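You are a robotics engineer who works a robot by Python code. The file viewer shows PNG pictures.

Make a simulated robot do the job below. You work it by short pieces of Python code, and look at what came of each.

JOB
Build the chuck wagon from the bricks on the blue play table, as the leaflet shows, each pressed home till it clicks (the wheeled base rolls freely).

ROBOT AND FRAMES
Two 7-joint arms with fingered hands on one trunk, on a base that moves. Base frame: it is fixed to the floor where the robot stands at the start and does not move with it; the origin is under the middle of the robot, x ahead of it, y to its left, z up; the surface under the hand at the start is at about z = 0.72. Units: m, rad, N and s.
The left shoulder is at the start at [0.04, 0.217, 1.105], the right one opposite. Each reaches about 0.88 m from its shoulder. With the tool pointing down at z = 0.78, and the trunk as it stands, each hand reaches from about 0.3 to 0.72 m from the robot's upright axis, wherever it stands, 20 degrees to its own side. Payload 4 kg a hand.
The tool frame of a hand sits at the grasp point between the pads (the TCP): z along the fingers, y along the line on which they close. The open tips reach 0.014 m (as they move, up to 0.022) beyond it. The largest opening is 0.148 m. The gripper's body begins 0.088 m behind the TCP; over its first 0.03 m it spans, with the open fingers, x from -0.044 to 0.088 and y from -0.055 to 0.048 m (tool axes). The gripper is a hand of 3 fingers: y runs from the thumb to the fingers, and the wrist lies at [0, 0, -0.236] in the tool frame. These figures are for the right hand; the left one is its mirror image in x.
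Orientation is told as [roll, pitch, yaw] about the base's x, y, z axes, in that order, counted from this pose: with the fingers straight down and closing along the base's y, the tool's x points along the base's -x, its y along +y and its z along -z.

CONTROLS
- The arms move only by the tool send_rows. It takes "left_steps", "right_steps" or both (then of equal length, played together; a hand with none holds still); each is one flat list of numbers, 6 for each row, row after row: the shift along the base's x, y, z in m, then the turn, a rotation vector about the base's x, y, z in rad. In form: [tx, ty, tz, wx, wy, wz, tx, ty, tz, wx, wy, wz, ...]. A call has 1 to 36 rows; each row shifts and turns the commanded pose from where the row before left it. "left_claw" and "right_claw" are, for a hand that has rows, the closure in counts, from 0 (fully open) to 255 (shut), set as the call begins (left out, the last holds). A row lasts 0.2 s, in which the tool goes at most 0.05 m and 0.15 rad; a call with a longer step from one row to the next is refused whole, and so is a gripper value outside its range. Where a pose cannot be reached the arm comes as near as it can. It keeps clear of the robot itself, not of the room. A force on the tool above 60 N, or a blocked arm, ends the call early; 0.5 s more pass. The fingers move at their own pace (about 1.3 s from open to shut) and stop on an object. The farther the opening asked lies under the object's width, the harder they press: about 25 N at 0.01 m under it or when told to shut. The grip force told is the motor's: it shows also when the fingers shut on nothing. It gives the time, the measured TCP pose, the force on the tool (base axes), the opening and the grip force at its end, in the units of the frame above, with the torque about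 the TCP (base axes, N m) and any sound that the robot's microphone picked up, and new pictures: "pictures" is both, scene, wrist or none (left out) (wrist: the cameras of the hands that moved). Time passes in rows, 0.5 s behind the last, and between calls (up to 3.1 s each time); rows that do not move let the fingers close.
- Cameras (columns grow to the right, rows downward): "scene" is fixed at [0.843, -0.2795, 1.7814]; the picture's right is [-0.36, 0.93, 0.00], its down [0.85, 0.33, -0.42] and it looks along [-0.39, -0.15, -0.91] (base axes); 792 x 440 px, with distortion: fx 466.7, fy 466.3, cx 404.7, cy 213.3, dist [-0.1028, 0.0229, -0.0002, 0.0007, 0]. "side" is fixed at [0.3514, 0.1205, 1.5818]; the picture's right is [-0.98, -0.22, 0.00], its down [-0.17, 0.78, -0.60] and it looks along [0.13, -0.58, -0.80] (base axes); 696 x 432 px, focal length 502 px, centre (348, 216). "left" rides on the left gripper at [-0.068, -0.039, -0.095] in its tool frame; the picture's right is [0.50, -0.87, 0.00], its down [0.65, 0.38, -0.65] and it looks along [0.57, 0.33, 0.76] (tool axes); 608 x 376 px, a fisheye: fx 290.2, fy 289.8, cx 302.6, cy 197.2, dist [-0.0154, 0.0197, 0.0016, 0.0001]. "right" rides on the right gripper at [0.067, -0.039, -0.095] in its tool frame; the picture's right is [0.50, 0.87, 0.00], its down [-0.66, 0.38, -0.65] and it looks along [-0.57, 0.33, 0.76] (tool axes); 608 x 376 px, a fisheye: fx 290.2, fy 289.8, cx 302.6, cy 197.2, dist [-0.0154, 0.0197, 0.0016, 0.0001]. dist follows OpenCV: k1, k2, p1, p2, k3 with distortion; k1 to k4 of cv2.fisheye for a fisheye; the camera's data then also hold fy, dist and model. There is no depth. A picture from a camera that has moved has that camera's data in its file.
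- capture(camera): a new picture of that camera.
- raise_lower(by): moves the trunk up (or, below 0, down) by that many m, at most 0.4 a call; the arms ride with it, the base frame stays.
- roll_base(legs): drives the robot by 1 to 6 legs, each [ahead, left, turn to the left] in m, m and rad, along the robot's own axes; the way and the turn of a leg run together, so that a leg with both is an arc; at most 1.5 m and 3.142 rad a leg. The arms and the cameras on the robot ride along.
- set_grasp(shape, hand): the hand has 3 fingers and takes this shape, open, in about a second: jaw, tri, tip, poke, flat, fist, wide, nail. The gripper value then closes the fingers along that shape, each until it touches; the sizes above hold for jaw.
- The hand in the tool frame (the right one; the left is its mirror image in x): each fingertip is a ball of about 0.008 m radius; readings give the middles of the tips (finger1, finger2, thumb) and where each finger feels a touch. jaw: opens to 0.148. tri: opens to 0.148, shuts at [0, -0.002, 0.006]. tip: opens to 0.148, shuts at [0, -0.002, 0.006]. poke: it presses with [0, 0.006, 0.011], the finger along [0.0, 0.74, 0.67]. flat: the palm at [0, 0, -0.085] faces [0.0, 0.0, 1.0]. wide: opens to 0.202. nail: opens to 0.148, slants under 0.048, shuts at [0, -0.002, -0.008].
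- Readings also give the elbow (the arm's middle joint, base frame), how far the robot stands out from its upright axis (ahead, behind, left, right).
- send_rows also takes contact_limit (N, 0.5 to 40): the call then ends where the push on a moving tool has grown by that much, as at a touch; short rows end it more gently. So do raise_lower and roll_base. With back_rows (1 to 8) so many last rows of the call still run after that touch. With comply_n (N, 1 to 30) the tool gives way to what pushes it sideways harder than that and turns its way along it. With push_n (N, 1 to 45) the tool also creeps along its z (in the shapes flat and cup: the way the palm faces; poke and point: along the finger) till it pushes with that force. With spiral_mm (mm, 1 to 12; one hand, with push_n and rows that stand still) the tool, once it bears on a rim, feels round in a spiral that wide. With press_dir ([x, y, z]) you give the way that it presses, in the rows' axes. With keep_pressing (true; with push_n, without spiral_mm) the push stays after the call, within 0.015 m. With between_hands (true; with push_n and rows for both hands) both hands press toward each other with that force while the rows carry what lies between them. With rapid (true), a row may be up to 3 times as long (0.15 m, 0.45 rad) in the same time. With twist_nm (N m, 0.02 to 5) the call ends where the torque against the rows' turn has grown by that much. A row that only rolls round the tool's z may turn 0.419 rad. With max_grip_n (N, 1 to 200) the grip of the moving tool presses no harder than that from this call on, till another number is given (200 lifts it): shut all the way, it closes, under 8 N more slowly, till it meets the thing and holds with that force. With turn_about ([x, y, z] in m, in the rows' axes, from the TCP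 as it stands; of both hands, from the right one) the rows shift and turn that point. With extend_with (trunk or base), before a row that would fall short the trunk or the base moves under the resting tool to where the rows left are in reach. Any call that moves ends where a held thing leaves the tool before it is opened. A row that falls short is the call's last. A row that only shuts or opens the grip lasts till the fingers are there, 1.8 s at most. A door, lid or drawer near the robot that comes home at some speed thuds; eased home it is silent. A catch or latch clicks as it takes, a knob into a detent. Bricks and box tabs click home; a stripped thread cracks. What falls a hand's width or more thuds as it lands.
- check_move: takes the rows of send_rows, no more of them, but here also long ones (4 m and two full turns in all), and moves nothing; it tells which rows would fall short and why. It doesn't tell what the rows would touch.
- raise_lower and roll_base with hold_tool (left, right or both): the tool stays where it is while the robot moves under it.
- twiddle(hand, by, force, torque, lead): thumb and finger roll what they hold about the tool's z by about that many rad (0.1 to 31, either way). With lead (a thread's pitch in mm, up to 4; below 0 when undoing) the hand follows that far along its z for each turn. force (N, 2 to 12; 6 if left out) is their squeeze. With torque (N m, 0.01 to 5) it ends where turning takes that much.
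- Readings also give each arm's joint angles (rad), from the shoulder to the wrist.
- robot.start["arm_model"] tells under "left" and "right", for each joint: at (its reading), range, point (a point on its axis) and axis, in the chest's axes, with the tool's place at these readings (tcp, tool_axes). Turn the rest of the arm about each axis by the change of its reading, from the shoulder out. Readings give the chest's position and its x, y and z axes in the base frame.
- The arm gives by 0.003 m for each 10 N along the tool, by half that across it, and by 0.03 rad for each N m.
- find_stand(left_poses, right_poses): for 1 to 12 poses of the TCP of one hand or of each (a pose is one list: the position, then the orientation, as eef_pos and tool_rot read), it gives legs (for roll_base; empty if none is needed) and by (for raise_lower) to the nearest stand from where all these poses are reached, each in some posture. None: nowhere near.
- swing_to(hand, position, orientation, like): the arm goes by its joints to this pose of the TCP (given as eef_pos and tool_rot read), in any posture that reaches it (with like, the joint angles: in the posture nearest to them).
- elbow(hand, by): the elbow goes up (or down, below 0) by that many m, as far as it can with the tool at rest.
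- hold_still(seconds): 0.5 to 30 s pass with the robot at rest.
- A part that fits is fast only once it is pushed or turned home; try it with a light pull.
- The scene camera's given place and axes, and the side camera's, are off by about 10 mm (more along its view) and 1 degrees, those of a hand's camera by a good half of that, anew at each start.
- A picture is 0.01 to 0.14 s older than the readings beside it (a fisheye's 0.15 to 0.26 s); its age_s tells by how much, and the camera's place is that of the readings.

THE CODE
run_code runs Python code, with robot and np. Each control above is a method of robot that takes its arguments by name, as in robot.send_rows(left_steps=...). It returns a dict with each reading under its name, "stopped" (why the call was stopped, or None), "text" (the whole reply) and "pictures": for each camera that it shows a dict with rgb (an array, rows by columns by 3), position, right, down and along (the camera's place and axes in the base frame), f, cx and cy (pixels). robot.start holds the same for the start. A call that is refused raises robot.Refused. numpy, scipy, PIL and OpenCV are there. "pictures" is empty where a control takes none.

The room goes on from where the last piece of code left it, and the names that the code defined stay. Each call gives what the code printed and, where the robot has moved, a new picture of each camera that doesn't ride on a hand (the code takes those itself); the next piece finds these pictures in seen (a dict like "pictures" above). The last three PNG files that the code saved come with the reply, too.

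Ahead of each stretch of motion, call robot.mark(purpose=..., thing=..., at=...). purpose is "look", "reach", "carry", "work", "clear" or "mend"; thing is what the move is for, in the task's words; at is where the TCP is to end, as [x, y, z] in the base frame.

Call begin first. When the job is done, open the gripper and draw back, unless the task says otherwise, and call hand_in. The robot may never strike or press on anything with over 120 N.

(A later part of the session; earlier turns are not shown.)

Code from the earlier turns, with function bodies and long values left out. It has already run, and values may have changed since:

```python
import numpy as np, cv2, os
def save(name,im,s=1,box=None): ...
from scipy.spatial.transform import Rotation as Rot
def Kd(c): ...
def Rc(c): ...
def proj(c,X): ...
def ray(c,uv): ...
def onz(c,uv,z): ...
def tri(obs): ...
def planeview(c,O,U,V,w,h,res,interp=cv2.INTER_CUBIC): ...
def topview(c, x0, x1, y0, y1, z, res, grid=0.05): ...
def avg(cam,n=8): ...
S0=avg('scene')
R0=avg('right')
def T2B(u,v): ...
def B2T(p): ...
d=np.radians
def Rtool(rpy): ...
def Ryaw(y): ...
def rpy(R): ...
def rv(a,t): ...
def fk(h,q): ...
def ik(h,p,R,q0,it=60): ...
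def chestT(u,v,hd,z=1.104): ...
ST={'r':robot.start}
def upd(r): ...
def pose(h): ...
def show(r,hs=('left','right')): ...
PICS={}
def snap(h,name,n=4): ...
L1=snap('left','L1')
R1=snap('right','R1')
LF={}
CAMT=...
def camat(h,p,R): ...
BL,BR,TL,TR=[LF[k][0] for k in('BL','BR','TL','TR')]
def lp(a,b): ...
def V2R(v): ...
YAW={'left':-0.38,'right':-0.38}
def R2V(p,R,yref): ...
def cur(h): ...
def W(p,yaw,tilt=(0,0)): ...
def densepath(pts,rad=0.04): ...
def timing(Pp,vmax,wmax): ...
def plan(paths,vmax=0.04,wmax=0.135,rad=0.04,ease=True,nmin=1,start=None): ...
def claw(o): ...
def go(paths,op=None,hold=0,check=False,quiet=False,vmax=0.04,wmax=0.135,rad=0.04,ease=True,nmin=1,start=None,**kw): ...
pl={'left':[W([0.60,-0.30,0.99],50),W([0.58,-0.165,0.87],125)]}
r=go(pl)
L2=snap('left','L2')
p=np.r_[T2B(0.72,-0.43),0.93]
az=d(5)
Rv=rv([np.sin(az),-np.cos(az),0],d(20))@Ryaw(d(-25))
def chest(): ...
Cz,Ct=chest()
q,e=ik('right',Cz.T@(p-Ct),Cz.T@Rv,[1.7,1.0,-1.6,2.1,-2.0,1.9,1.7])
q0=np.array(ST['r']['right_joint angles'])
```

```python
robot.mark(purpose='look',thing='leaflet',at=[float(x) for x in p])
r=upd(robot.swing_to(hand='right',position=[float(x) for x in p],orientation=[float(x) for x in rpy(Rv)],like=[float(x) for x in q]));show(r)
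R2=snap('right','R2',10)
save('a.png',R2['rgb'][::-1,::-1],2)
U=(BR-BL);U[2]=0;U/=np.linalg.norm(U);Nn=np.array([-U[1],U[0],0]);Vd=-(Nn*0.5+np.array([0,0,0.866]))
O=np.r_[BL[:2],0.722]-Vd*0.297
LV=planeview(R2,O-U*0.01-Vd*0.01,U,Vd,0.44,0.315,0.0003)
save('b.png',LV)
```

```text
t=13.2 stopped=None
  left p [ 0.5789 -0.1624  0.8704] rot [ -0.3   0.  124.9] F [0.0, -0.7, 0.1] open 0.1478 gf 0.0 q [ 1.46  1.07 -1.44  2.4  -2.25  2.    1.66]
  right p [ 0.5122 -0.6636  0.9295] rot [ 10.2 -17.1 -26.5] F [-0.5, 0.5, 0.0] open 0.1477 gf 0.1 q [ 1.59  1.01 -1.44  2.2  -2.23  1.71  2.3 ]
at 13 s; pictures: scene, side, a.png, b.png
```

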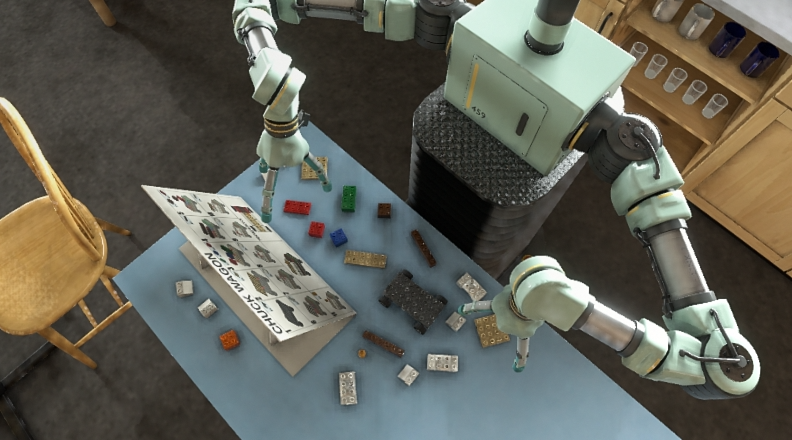

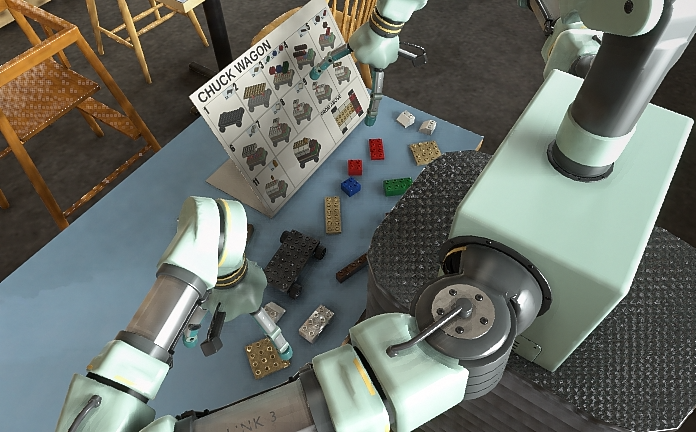

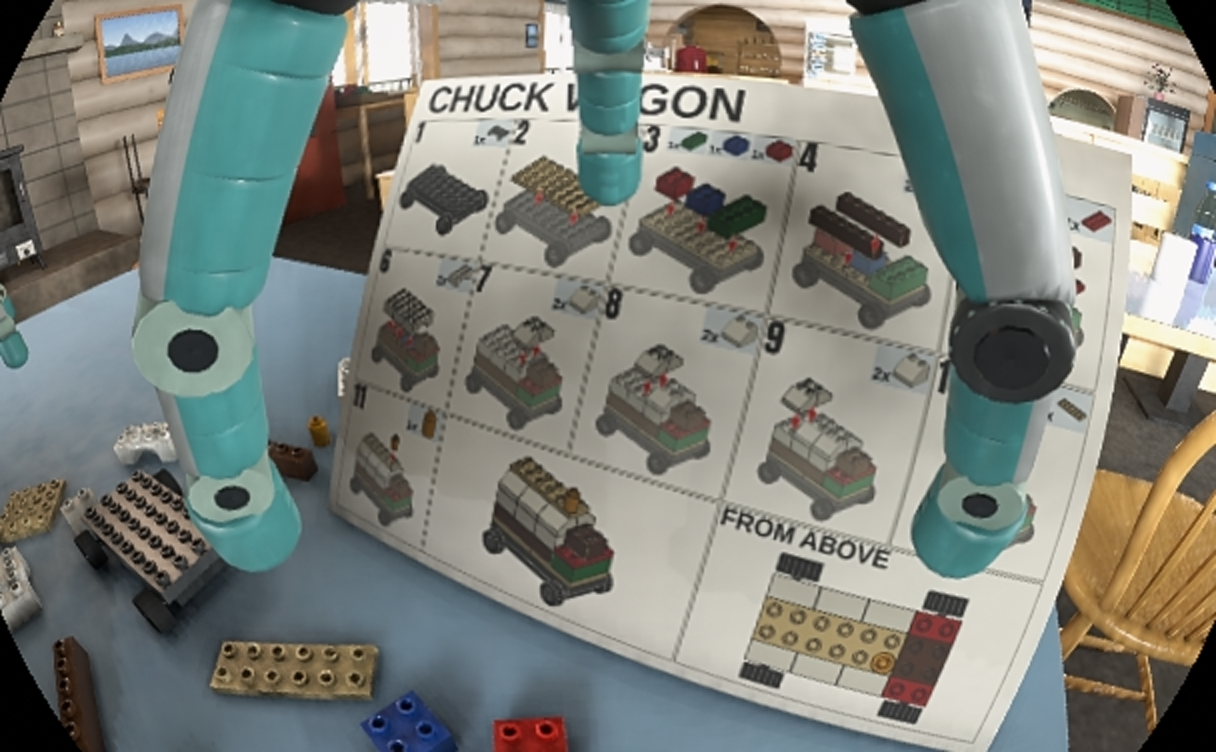

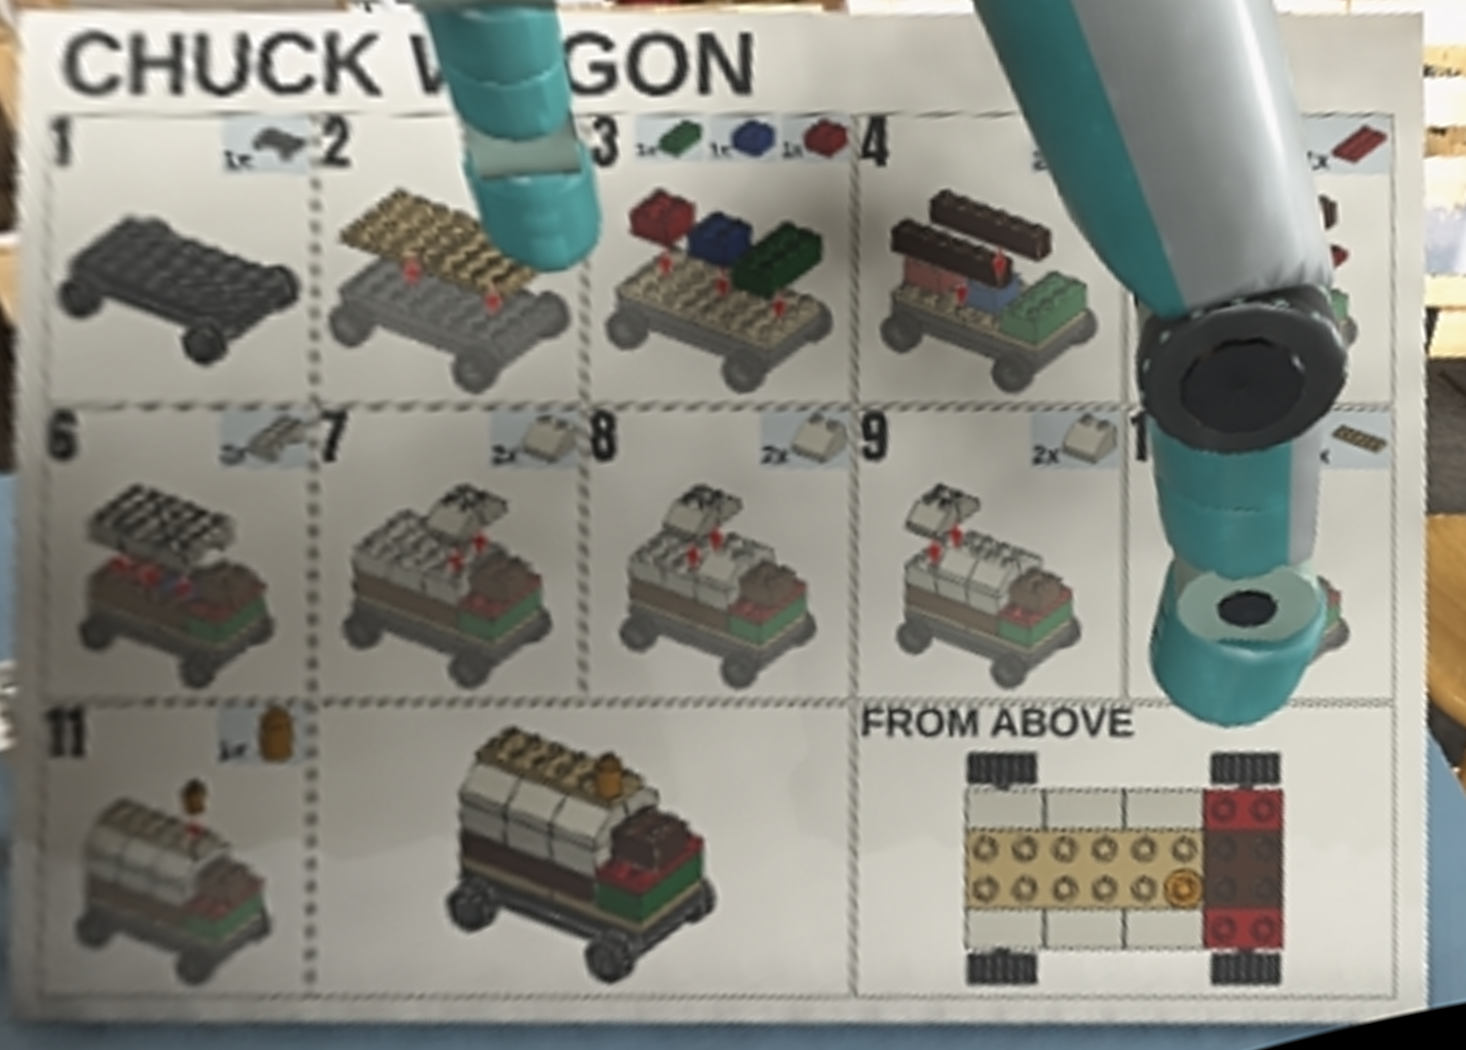

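```python
res=0.0001
A=planeview(R2,O+U*0.165+Vd*0.03,U,Vd,0.165,0.085,res,cv2.INTER_LANCZOS4)
save('a.png',np.clip(A*1.4,0,255).astype(np.uint8))
B=planeview(R2,O+U*0.085+Vd*0.195,U,Vd,0.325,0.10,0.0002,cv2.INTER_LANCZOS4)
B2=planeview(R2,O+U*0.0+Vd*0.11,U,Vd,0.325,0.09,0.0002,cv2.INTER_LANCZOS4)
save('b.png',np.clip(np.r_[B2,B]*1.25,0,255).astype(np.uint8))
C=planeview(R1,O+U*0.16+Vd*0.02,U,Vd,0.27,0.19,0.0002,cv2.INTER_LANCZOS4)
save('c.png',C)
```

```text
at 13 s; pictures: a.png, b.png, c.png
```

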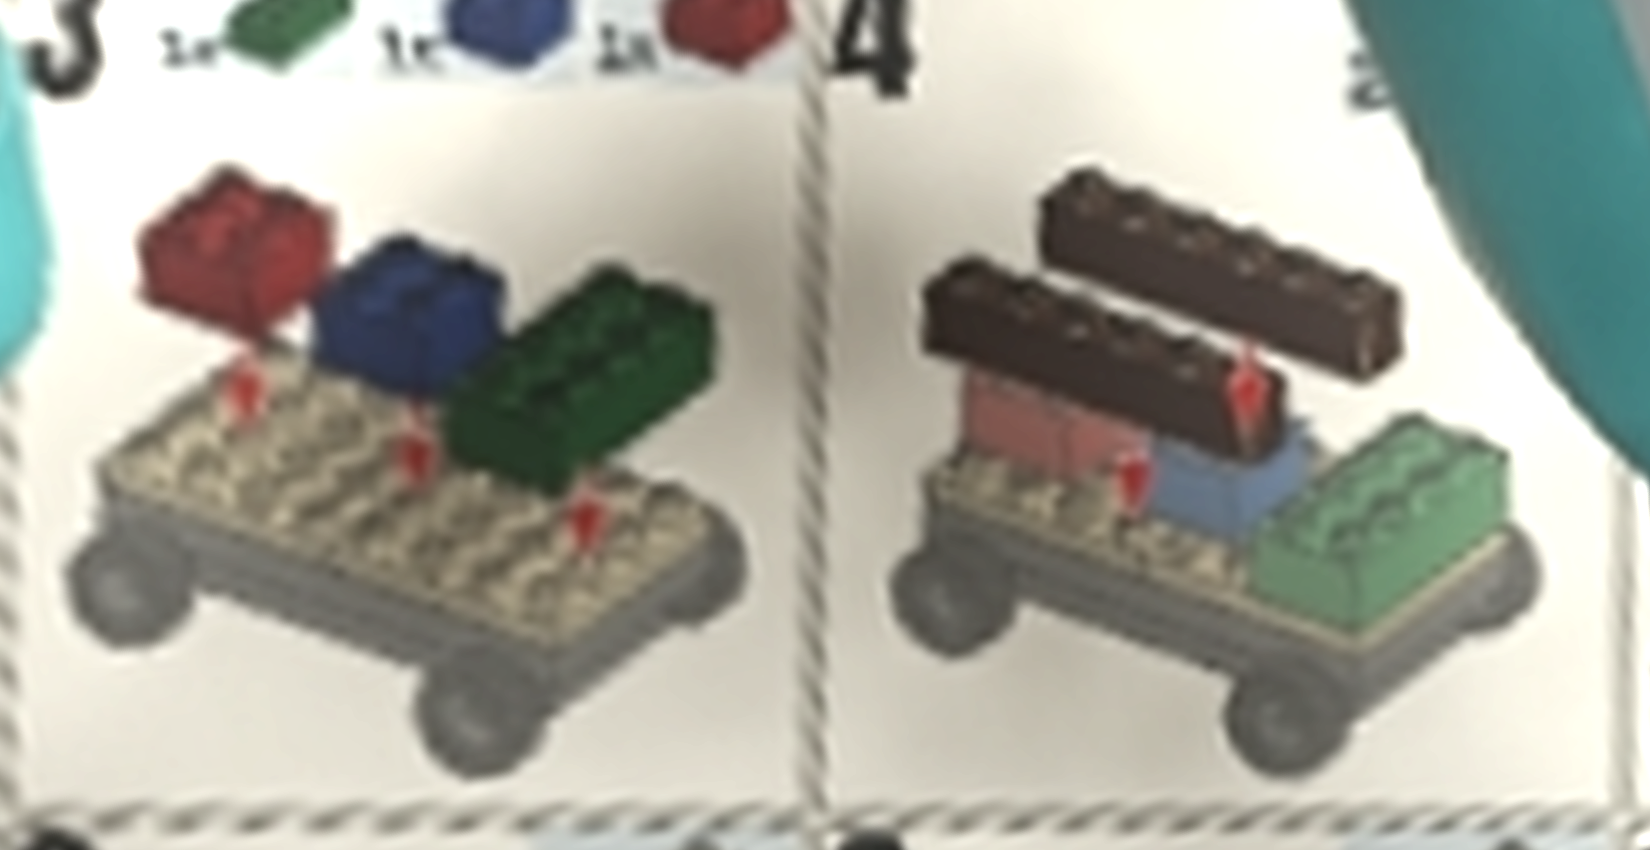

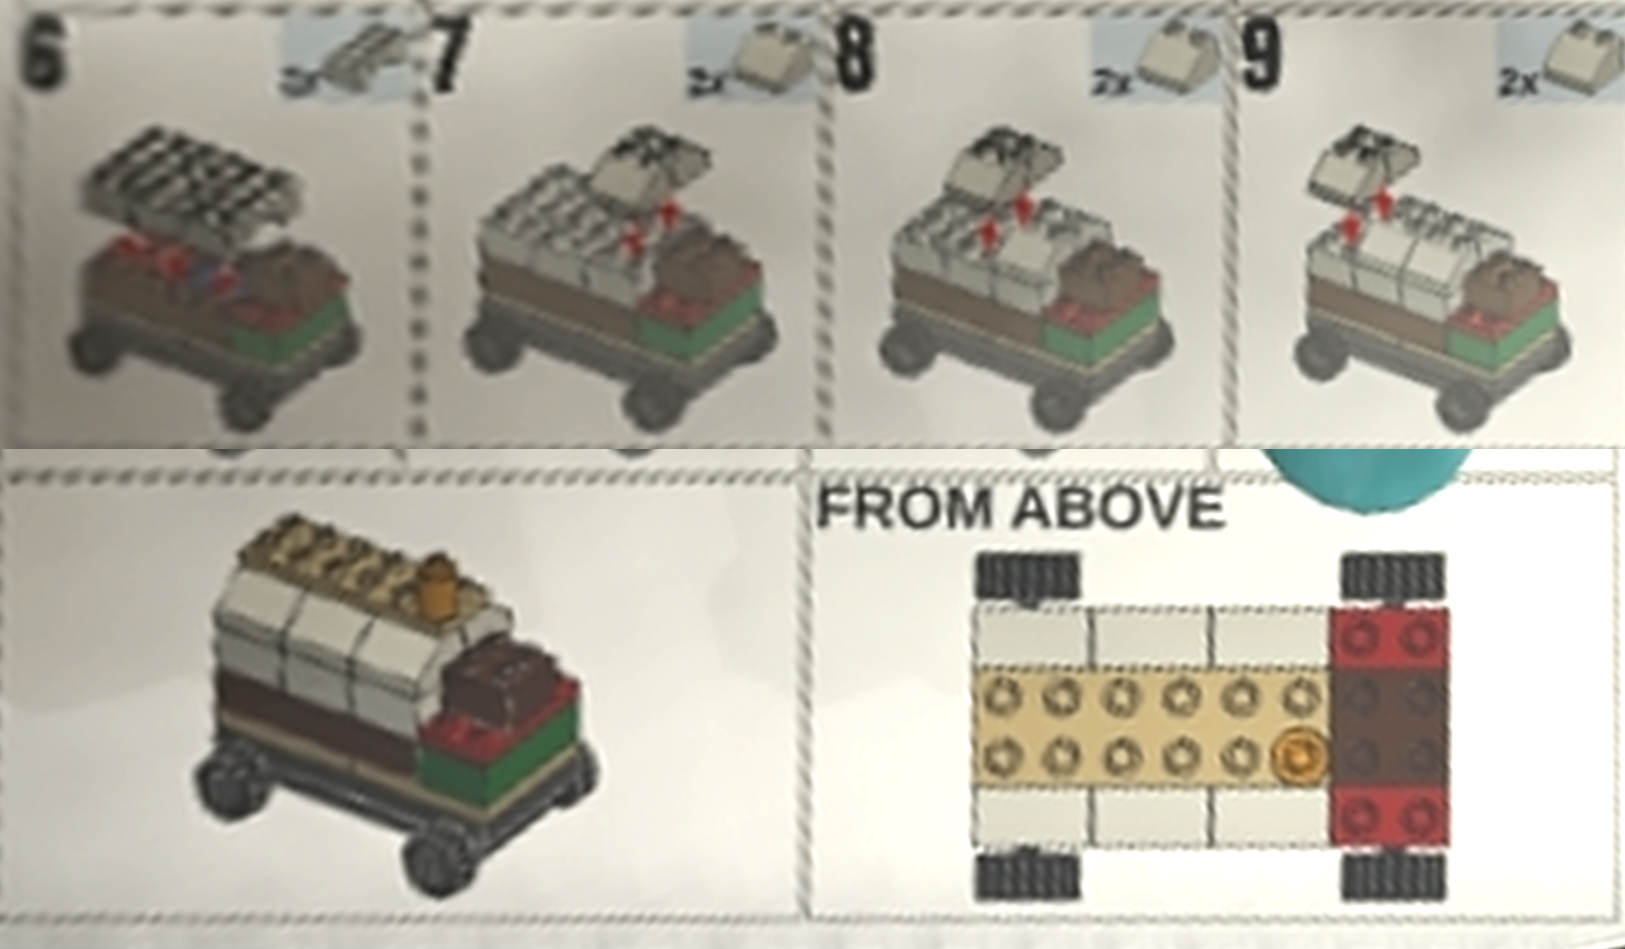

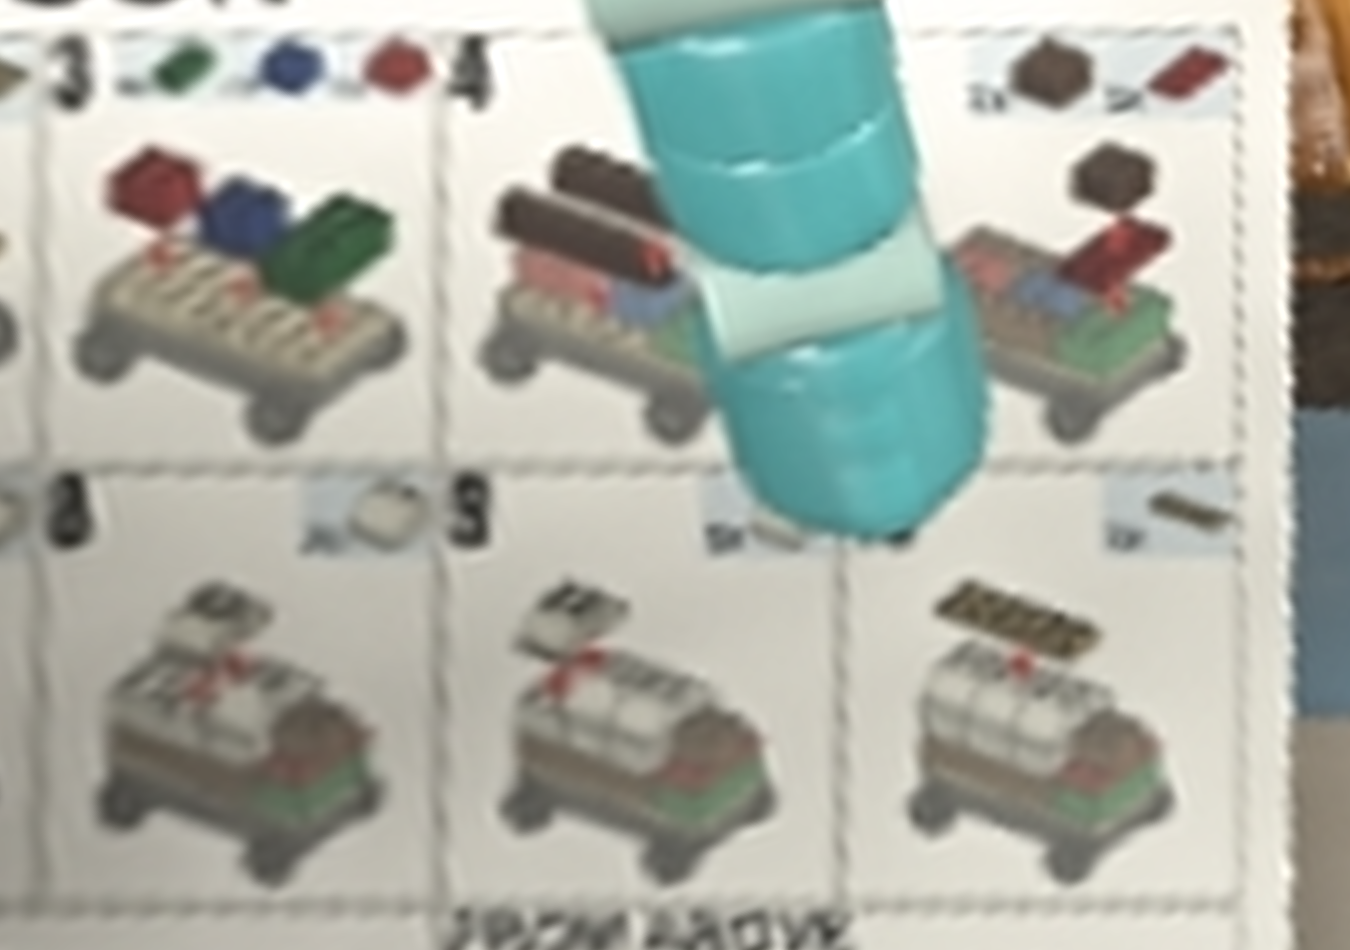

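```python
robot.mark(purpose='reach',thing='right tan 4x4 plate',at=[0.35,-0.715,0.81])
r=go({'right':[W([0.40,-0.71,0.87],10),W([0.35,-0.715,0.81],22)]})
R3=snap('right','R3',6);save('a.png',R3,2.5)
for c in (R1,R2,R3,L1,L2):
    print(np.round(c['tR'].T@(c['position']-c['tp']),4),np.round(Rot.from_matrix(CAMT[c['hand']][1].T@Rc(c)@c['tR']).as_rotvec()*1e3,1))
```

```text
t=15.6 stopped=None
  right p [ 0.35   -0.7174  0.8112] rot [ 0.3 -0.3 22.1] F [0.3, -0.4, -0.3] open 0.1477 gf 0.0 q [ 1.5   1.3  -1.74  2.33 -2.26  1.68  1.34]
   miss mm [ 0.  -2.4  1.2] deg [ 0.12  0.43 -0.14]
[ 0.0671 -0.0387 -0.0941] [-0.4  0.9 -1.2]
[ 0.0681 -0.0392 -0.0949] [ 0.9  1.  -0.7]
[ 0.0689 -0.0389 -0.0948] [ 0.1  1.4 -0.2]
[-0.0667 -0.0405 -0.0952] [-3.1  1.4  0.1]
[-0.069  -0.0356 -0.0947] [ 3.  -0.9 -0.4]
at 16 s; pictures: scene, side, a.png
```

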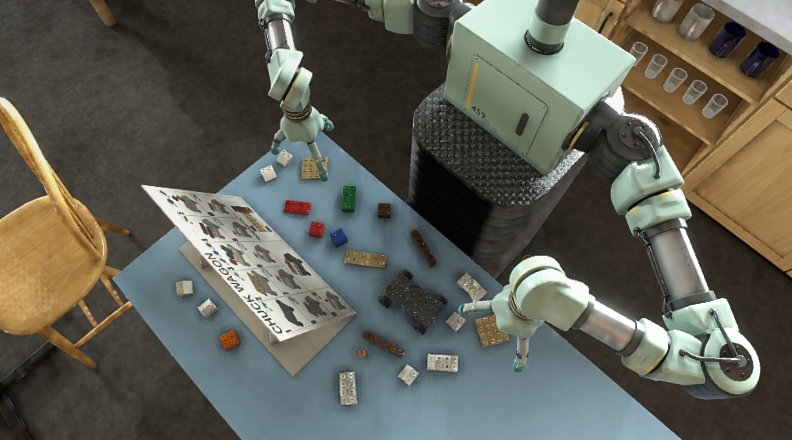

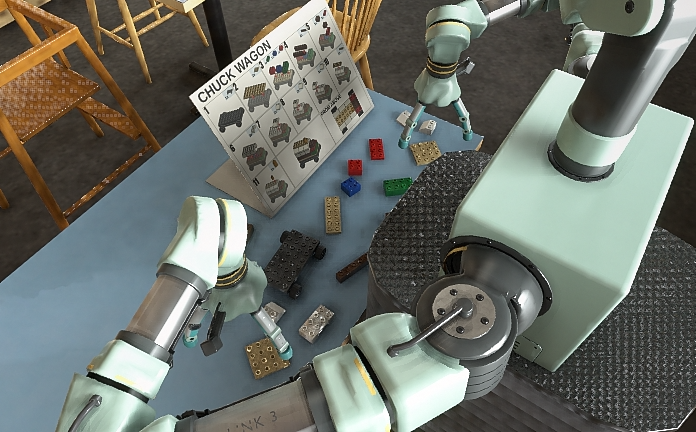

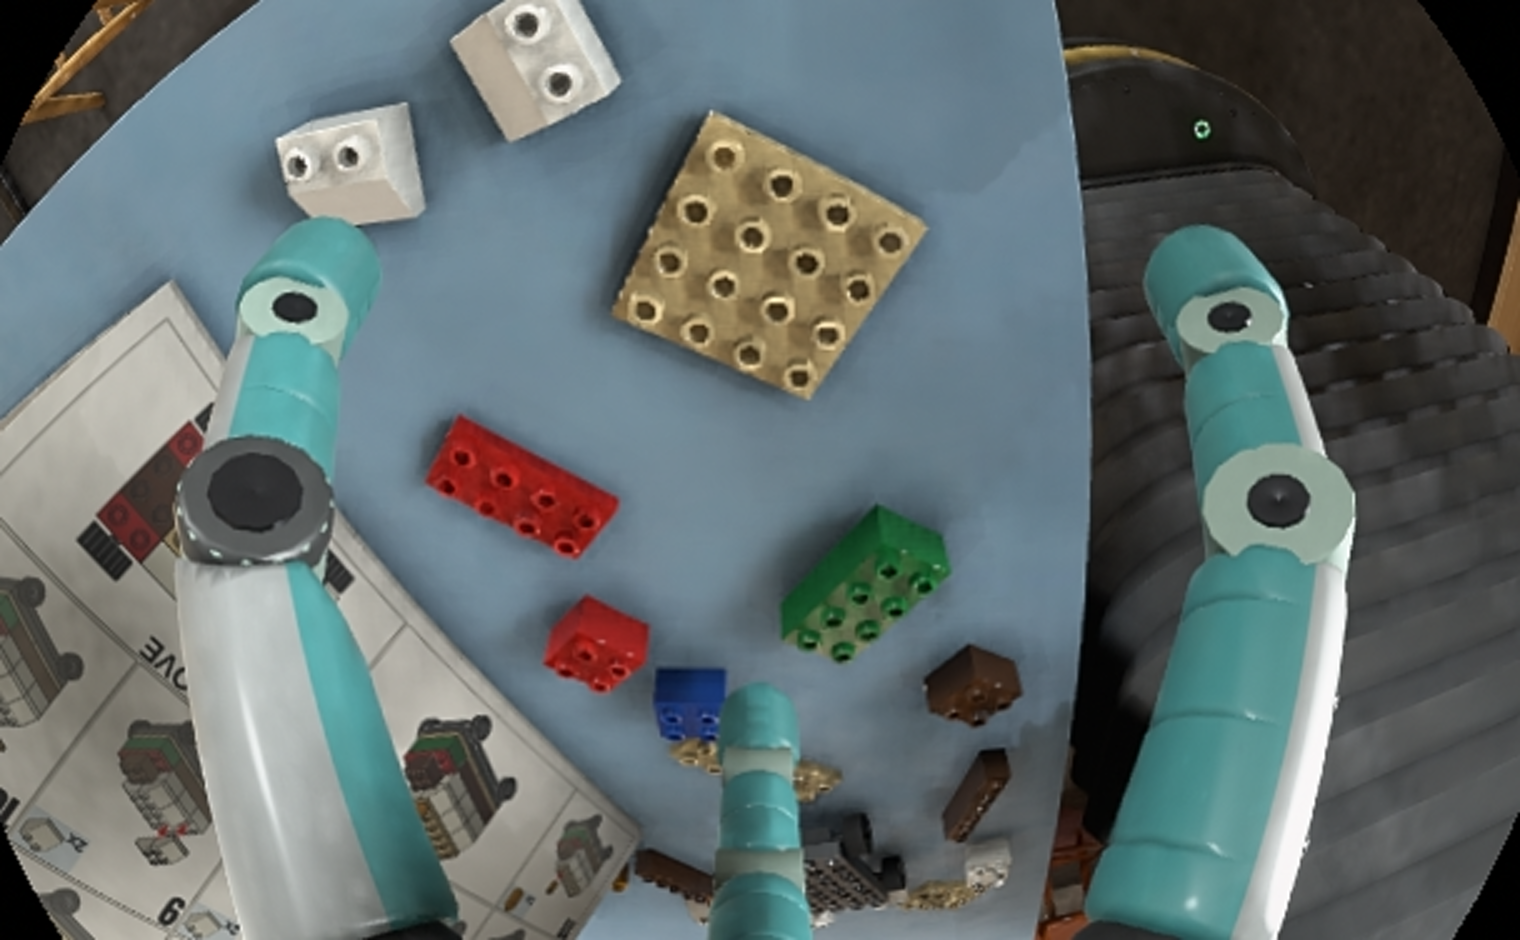

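```python
save('a.png',R3,7,(170,0,380,165))
save('b.png',R3,8,(160,160,420,300))
save('c.png',R2,8,(430,0,608,170))
```

```text
at 16 s; pictures: a.png, c.png
```

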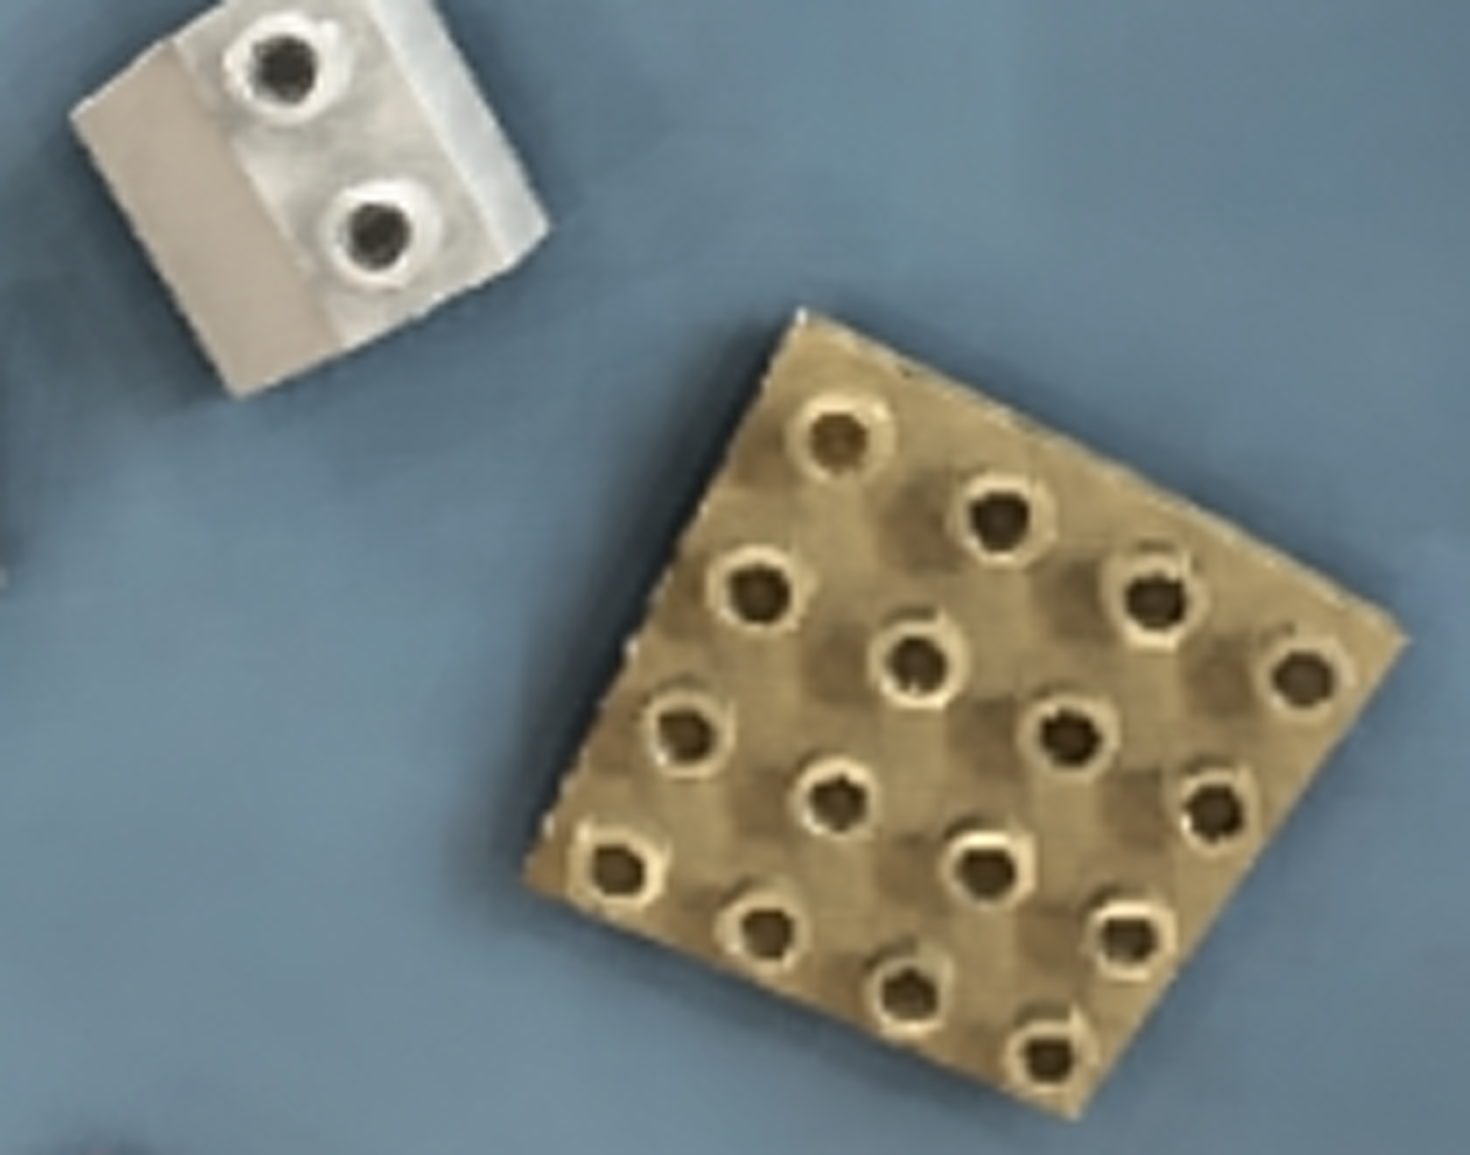

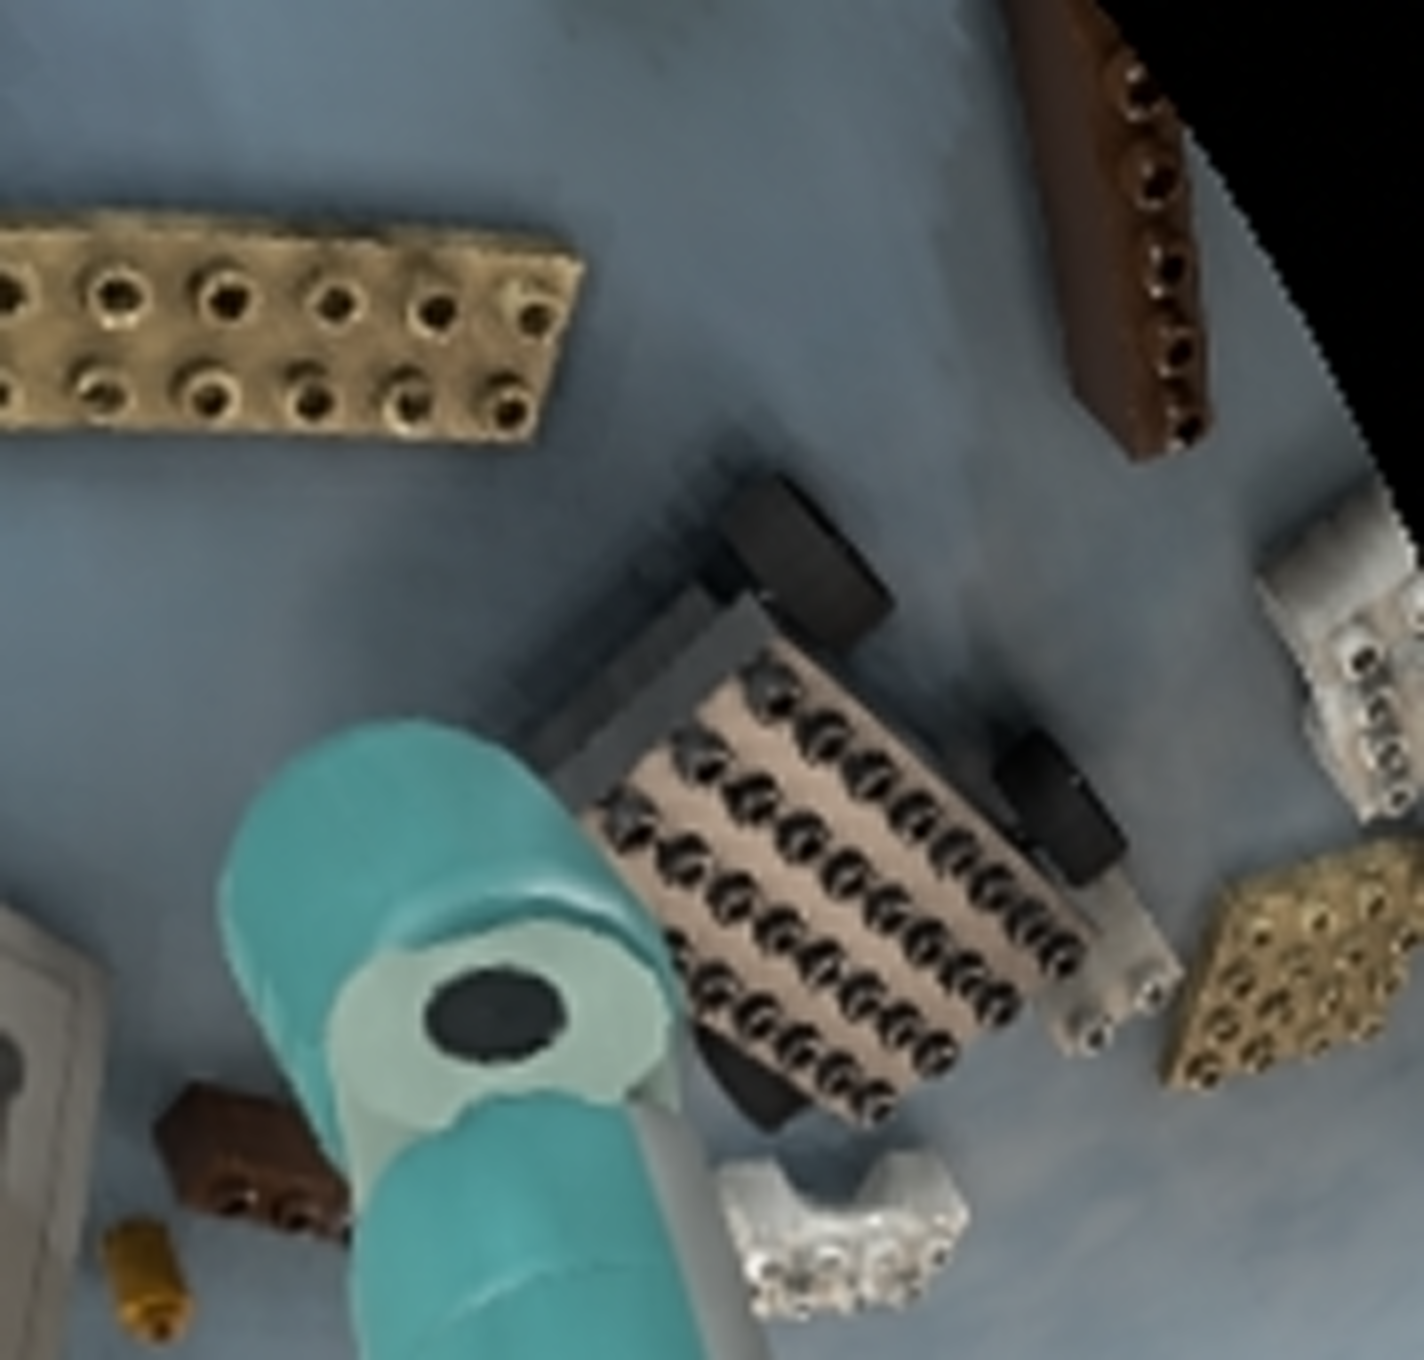

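```python
src=r'''
from scipy.spatial import ConvexHull
from scipy.ndimage import map_coordinates, gaussian_filter
DIM=dict(P=0.016,HB=0.0192,HP=0.0064,SH=0.0045,SR=0.0047,HR=0.0029,LIP=0.0035,WH=0.030,WD=0.0096,G=0.0001)
def TT(p,yaw=0,R=None):
    T=np.eye(4);T[:3,:3]=rv([0,0,1],yaw) if R is None else R;T[:3,3]=p;return T
def ap(T,X):return np.asarray(X)@T[:3,:3].T+T[:3,3]
inv=np.linalg.inv
def dT(x):return TT(x[:3],R=Rot.from_rotvec(x[3:6]).as_matrix())
def hull(V):
    e=ConvexHull(V).equations;return np.unique(np.round(e,7),axis=0)
def prism(poly,y0,y1):
    # polygon in x,z pulled along y -> vertices, edges
    n=len(poly);V=np.array([[x,y0,z] for x,z in poly]+[[x,y1,z] for x,z in poly])
    E=[(i,(i+1)%n) for i in range(n)]+[(n+i,n+(i+1)%n) for i in range(n)]+[(i,n+i) for i in range(n)]
    return V,E
def model(kind,D=None,solids=True):
    D=D or DIM;P=D['P'];g=D['G']
    nx,ny,h={'p44':(4,4,D['HP']),'p24':(4,2,D['HP']),'p26':(6,2,D['HP']),'b24':(4,2,D['HB']),'b22':(2,2,D['HB']),'b16':(6,1,D['HB']),'arch':(4,2,D['HB']),'slope':(2,2,D['HB']),'wagon':(8,4,D['WH']),'cone':(1,1,D['HB'])}[kind]
    a,b=nx*P/2-g,ny*P/2-g;z0=h-D['WD'] if kind=='wagon' else 0
    st=np.array([[(i-nx/2+.5)*P,(j-ny/2+.5)*P,h] for i in range(nx) for j in range(ny)])
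    poly=[(-a,z0),(a,z0),(a,h),(-a,h)]
    if kind=='slope': poly=[(-a,0),(a,0),(a,D['LIP']),(0,h),(-a,h)];st=st[st[:,0]<0]
    V,E=prism(poly,-b,b);X=[];Tn=[];K=[]
    segs=[(V[i],V[j]) for i,j in E]
    if kind=='arch':
        segs=[s for s in segs if not(s[0][2]==0 and s[1][2]==0 and abs(s[0][0]-s[1][0])>.01)]
        segs+=[(np.array([sx*a,sy*b,0]),np.array([sx*P,sy*b,0])) for sx in(-1,1) for sy in(-1,1)]
    if kind=='cone':
        segs=[];th=np.arange(24)*np.pi/12;rr=a
        for z in(0,h):
            X.append(np.c_[rr*np.cos(th),rr*np.sin(th),th*0+z]);Tn.append(np.c_[-np.sin(th),np.cos(th),th*0]);K+=[0]*24
        V=np.concatenate(X)
    for p,q in segs:
        n=max(2,int(round(np.linalg.norm(q-p)/0.0032+.2)));t=(np.arange(n)+.5)/n
        X.append(p+(q-p)*t[:,None]);Tn.append(np.tile((q-p)/np.linalg.norm(q-p),(n,1)));K+=[0]*n
    th=np.arange(8)*np.pi/4+.2;cs=np.c_[np.cos(th),np.sin(th),th*0]
    for s in st:
        X.append(s+[0,0,D['SH']]+cs*D['HR']);Tn.append(np.c_[-cs[:,1],cs[:,0],th*0]);K+=[1]*8
    M=dict(X=np.concatenate(X),T=np.concatenate(Tn),K=np.array(K),studs=st+[0,0,D['SH']],h=h,a=a,b=b,segs=segs)
    if solids:
        S=[hull(V)]+[hull(np.r_[s+cs*D['SR'],s+cs*D['SR']+[0,0,D['SH']]]) for s in st]
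        if kind=='wagon':
            t=np.arange(12)*np.pi/6
            for sx in(-1,1):
                for sy in(-1,1):
                    S.append(hull(np.array([[sx*.049+.014*np.cos(u),sy*y,.014+.014*np.sin(u)] for u in t for y in(.0335,.0465)])))
        M['S']=S;M['rad']=np.linalg.norm([a+.015,b+.015,h+.005])
    return M
MOD={}
def remodel():
    for k in['p44','p24','p26','b24','b22','b16','arch','slope','wagon','cone']:MOD[k]=model(k)
remodel()
def camT(c):return TT(c['position'],R=Rc(c).T)
def setT(c,T):
    c=dict(c);c['position']=T[:3,3].copy();c['right'],c['down'],c['along']=T[:3,:3].T.copy();return c
def hidden(C,X,scene):
    hid=np.zeros(len(X),bool)
    for kind,T in scene:
        Ti=inv(T);c=ap(Ti,C);x=ap(Ti,X);dd=x-c;L=np.linalg.norm(dd,axis=1)
        near=np.linalg.norm(np.cross(dd/L[:,None],-c),axis=1)<MOD[kind]['rad']
        if not near.any():continue
        idx=np.where(near)[0];dd=dd[idx]
        for H in MOD[kind]['S']:
            f0=H[:,:3]@c+H[:,3]+0.00005;df=dd@H[:,:3].T
            with np.errstate(divide='ignore',invalid='ignore'):t=-f0/df
            t0=np.max(np.where(df<0,t,0),axis=1);t1=np.min(np.where(df>0,t,1),axis=1)
            hid[idx]|=t1>t0
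    return hid
def prep(c):
    if 'lab' not in c:
        lab=cv2.cvtColor(c['rgb'].astype(np.float32)/255,cv2.COLOR_RGB2Lab);lab[...,1:]*=1.3
        c['lab']=gaussian_filter(lab,(0.5,0.5,0))
        hsv=cv2.cvtColor(c['rgb'],cv2.COLOR_RGB2HSV)
        m=((hsv[...,0]>=82)&(hsv[...,0]<=95)&(hsv[...,1]>75)).astype(np.uint8)
        m=cv2.morphologyEx(m,cv2.MORPH_OPEN,np.ones((3,3),np.uint8))
        if 'tips' in c:
            t,M=CAMT[c['hand']];cc=setT(c,TT(t,R=M.T))
            for tip in c['tips']:
                u=tip[:2]/np.linalg.norm(tip[:2]);r=np.linalg.norm(tip[:2])
                pts=[tip+[0,0,-.012],np.r_[u*(r*.8+.022),-.045],np.r_[u*.035,-.1]]
                for a,b in zip(pts[:-1],pts[1:]):
                    for s in np.linspace(0,1,10):
                        x=a+(b-a)*s;q=proj(cc,x)[0];cv2.circle(m,(int(q[0]),int(q[1])),int(290*.0095/np.linalg.norm(x-t)),1,-1)
        m|=(c['rgb'].max(2)<4).astype(np.uint8)
        c['mask']=cv2.dilate(m,np.ones((5,5),np.uint8))>0
    return c
def samples(c,kind,T,scene):
    M=MOD[kind];X=ap(T,M['X']);uv=proj(c,X);t=proj(c,ap(T,M['X']+M['T']*1e-4))-uv
    n=np.c_[t[:,1],-t[:,0]];n/=np.linalg.norm(n,axis=1)[:,None]+1e-12
    H,Wd=c['rgb'].shape[:2];ok=(uv[:,0]>3)&(uv[:,0]<Wd-4)&(uv[:,1]>3)&(uv[:,1]<H-4)
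    ok[ok]&=~c['mask'][uv[ok,1].round().astype(int),uv[ok,0].round().astype(int)]
    if ok.any():ok[ok]&=~hidden(c['position'],X[ok],scene)
    ctr=proj(c,ap(T,M['X']-np.c_[M['T'][:,1],-M['T'][:,0],0*M['K']]*DIM['HR']))
    fl=(M['K']==1)&(((uv-ctr)*n).sum(1)<0);n[fl]*=-1
    view=(c['position']-T[:3,3]);cosv=view@T[:3,2]/np.linalg.norm(view)
    if cosv<0.55 or np.linalg.norm(view)>0.33*c['f']/290: ok&=M['K']==0
    i=np.where(ok)[0];return i,uv[i],n[i],M['K'][i]
def profile(c,uv,n,K,s):
    g=uv[:,None,:]+n[:,None,:]*s[None,:,None];co=[g[...,1],g[...,0]]
    f=lambda dl:np.stack([map_coordinates(c['lab'][...,k],[co[0]+dl*n[:,1,None],co[1]+dl*n[:,0,None]],order=1,mode='nearest') for k in range(3)],-1)
    G=(f(.6)-f(-.6))/1.2
    return np.where(K[:,None]==1,np.maximum(G[...,0],0),np.linalg.norm(G,axis=-1))
def match(c,kind,T,scene,rng=2.5):
    prep(c);i,uv,n,K=samples(c,kind,T,scene)
    if len(i)==0:return None
    s=np.arange(-rng-.25,rng+.26,.25);G=profile(c,uv,n,K,s)
    Gw=G*np.exp(-.5*(s/(rng*.9))**2);pk=np.zeros_like(G,bool);pk[:,1:-1]=(G[:,1:-1]>=G[:,:-2])&(G[:,1:-1]>=G[:,2:])
    k=np.argmax(Gw*pk,1);ar=np.arange(len(i));g=G[ar,k];ok=pk[ar,k]&(g>2.0)
    # centroid about the peak
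    win=np.abs(s[None]-s[k][:,None])<=1.01;w=np.maximum(G-.6*g[:,None],0)*win+1e-9;off=(w*s).sum(1)/w.sum(1)
    wt=np.minimum(g/8,1)
    return dict(i=i[ok],uv=(uv+n*off[:,None])[ok],n=n[ok],w=wt[ok],K=K[ok],tot=len(i))
def resid(c,X,T,m):return ((proj(c,ap(T,X[m['i']]))-m['uv'])*m['n']).sum(1)*m['w']
def coarse(cs,kind,T,scene,dxy=0.012,dyaw=8,st=0.0012,sy=2):
    data=[]
    for c in cs:
        prep(c);i,uv,n,K=samples(c,kind,T,[(kind,T)]+scene)
        if len(i)<5:continue
        lab=c['lab'];gx=cv2.Sobel(lab,cv2.CV_32F,1,0)/8;gy=cv2.Sobel(lab,cv2.CV_32F,0,1)/8
        data.append((c,MOD[kind]['X'][i],n,K,gx,gy))
    g=np.arange(-dxy,dxy+1e-9,st);dd=np.array([[a,b,0] for a in g for b in g]);best=(-1,T)
    for y in np.radians(np.arange(-dyaw,dyaw+.01,sy)):
        Ty=T@TT([0,0,0],y);sc=np.zeros(len(dd))
        for c,X,n,K,gx,gy in data:
            uv=proj(c,(ap(Ty,X)[None]+dd[:,None]).reshape(-1,3)).reshape(len(dd),-1,2).astype(np.float32)
            G=cv2.remap(gx,uv[...,0],uv[...,1],1)*n[:,0,None]+cv2.remap(gy,uv[...,0],uv[...,1],1)*n[:,1,None]
            v=np.where(K==1,np.maximum(G[...,0],0),np.linalg.norm(G,axis=-1));sc+=np.minimum(v,12).sum(1)
        k=sc.argmax()
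        if sc[k]>best[0]:Tb=Ty.copy();Tb[:3,3]+=dd[k];best=(sc[k],Tb)
    return best[1]
def draw(c,items,s=4,box=None,scene=None,pad=14,gain=1):
    prep(c);allp=[]
    for kind,T in items:
        i,uv,n,K=samples(c,kind,T,scene or items);allp.append((uv,n,K))
    if box is None:
        a=np.concatenate([p[0] for p in allp]);H,Wd=c['rgb'].shape[:2]
        box=[max(0,int(a[:,0].min()-pad)),max(0,int(a[:,1].min()-pad)),min(Wd,int(a[:,0].max()+pad)),min(H,int(a[:,1].max()+pad))]
    if s>20:s=s/max(box[2]-box[0],box[3]-box[1])
    im=cv2.resize(c['rgb'][box[1]:box[3],box[0]:box[2]],None,fx=s,fy=s,interpolation=cv2.INTER_CUBIC)
    if gain!=1:im=(255*(im/255.)**(1/gain)).astype(np.uint8)
    for uv,n,K in allp:
        for p,nn,k in zip(uv,n,K):
            q=(p-box[:2]+.5)*s-.5;t=np.array([nn[1],-nn[0]])*(2.5 if k==0 else 1.2)
            cv2.line(im,tuple(((q-t)*16).astype(int).tolist()),tuple(((q+t)*16).astype(int).tolist()),(255,0,255) if k==0 else(0,255,0),1,cv2.LINE_AA,4)
    return im
def row(ims):
    H=max(i.shape[0] for i in ims);return np.concatenate([np.pad(i,((0,H-i.shape[0]),(0,4),(0,0))) for i in ims],1)
def yawof(T):return np.arctan2(T[1,0],T[0,0])
def tstr(T):
    return '%s yaw %.1f tilt %s'%(np.round(T[:3,3]*1e3,1),np.degrees(yawof(T)),np.round(np.degrees(T[:2,2]),1))
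'''
open('vis.py','w').write(src);exec(src)
ZT=0.72
sc=onz(R3,[(211,9),(224,33),(118.5,66),(140,62)],ZT+.0237);print(sc)
def slopeT(s1,s2,approx):
    m=(s1+s2)/2;t=(s2-s1)[:2];a=np.arctan2(t[0],-t[1])
    if np.cos(a-approx)<0:a+=np.pi
    return np.r_[m[:2]+.008*np.array([np.cos(a),np.sin(a)])],np.degrees(a)
print(slopeT(sc[0],sc[1],0),slopeT(sc[2],sc[3],d(60)))
init={'plateL':('p44',.58,-.165,35),'plateR':('p44',.345,-.718,22),'green':('b24',.396,-.597,18),'blue':('b22',.5,-.575,42),'red':('b22',.5,-.633,12),'rplate':('p24',.462,-.703,105),'p26':('p26',.52,-.495,104),'n16':('b16',.447,-.378,50),'f16':('b16',.688,-.378,85),'brown':('b22',.392,-.502,18),'archn':('arch',.503,-.24,64),'archm':('arch',.683,-.245,107),'archf':('arch',.805,-.413,25),'sa':('slope',.585,-.25,-108),'sb':('slope',.733,-.305,-105),'wagon':('wagon',.58,-.355,77),'cone':('cone',.726,-.412,0)}
for n,(a,b,ap_) in {'sd':(0,1,0),'sc':(2,3,60)}.items():
    xy,a=slopeT(sc[a],sc[b],d(ap_));init[n]=('slope',xy[0],xy[1],a)
KIND={n:v[0] for n,v in init.items()};PT={n:TT([v[1],v[2],ZT],d(v[3])) for n,v in init.items()}
def scene(ex=()):return [(KIND[n],PT[n]) for n in PT if n not in ex]
R0['hand']='right';R0['tp']=np.array(robot.start['right_eef_pos']);R0['tR']=Rtool(robot.start['right_tool_rot']);R0['tips']=np.array(robot.start['right_fingertips']);PICS['R0']=R0
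save('a.png',draw(R0,scene(),4,(90,0,420,280)));save('b.png',draw(L2,scene(),4,(140,20,470,360)));save('c.png',draw(R3,scene(),4,(100,0,440,376)))
```

```text
[[ 0.34384483 -0.80365899  0.7437    ]
 [ 0.3480666  -0.78834777  0.7437    ]
 [ 0.41114351 -0.82493474  0.7437    ]
 [ 0.3981599  -0.8145206   0.7437    ]]
(array([ 0.35366792, -0.79812987]), np.float64(344.58483894687674)) (array([ 0.40965725, -0.81348711]), np.float64(51.266919975116764))
at 16 s; pictures: a.png, b.png, c.png
```

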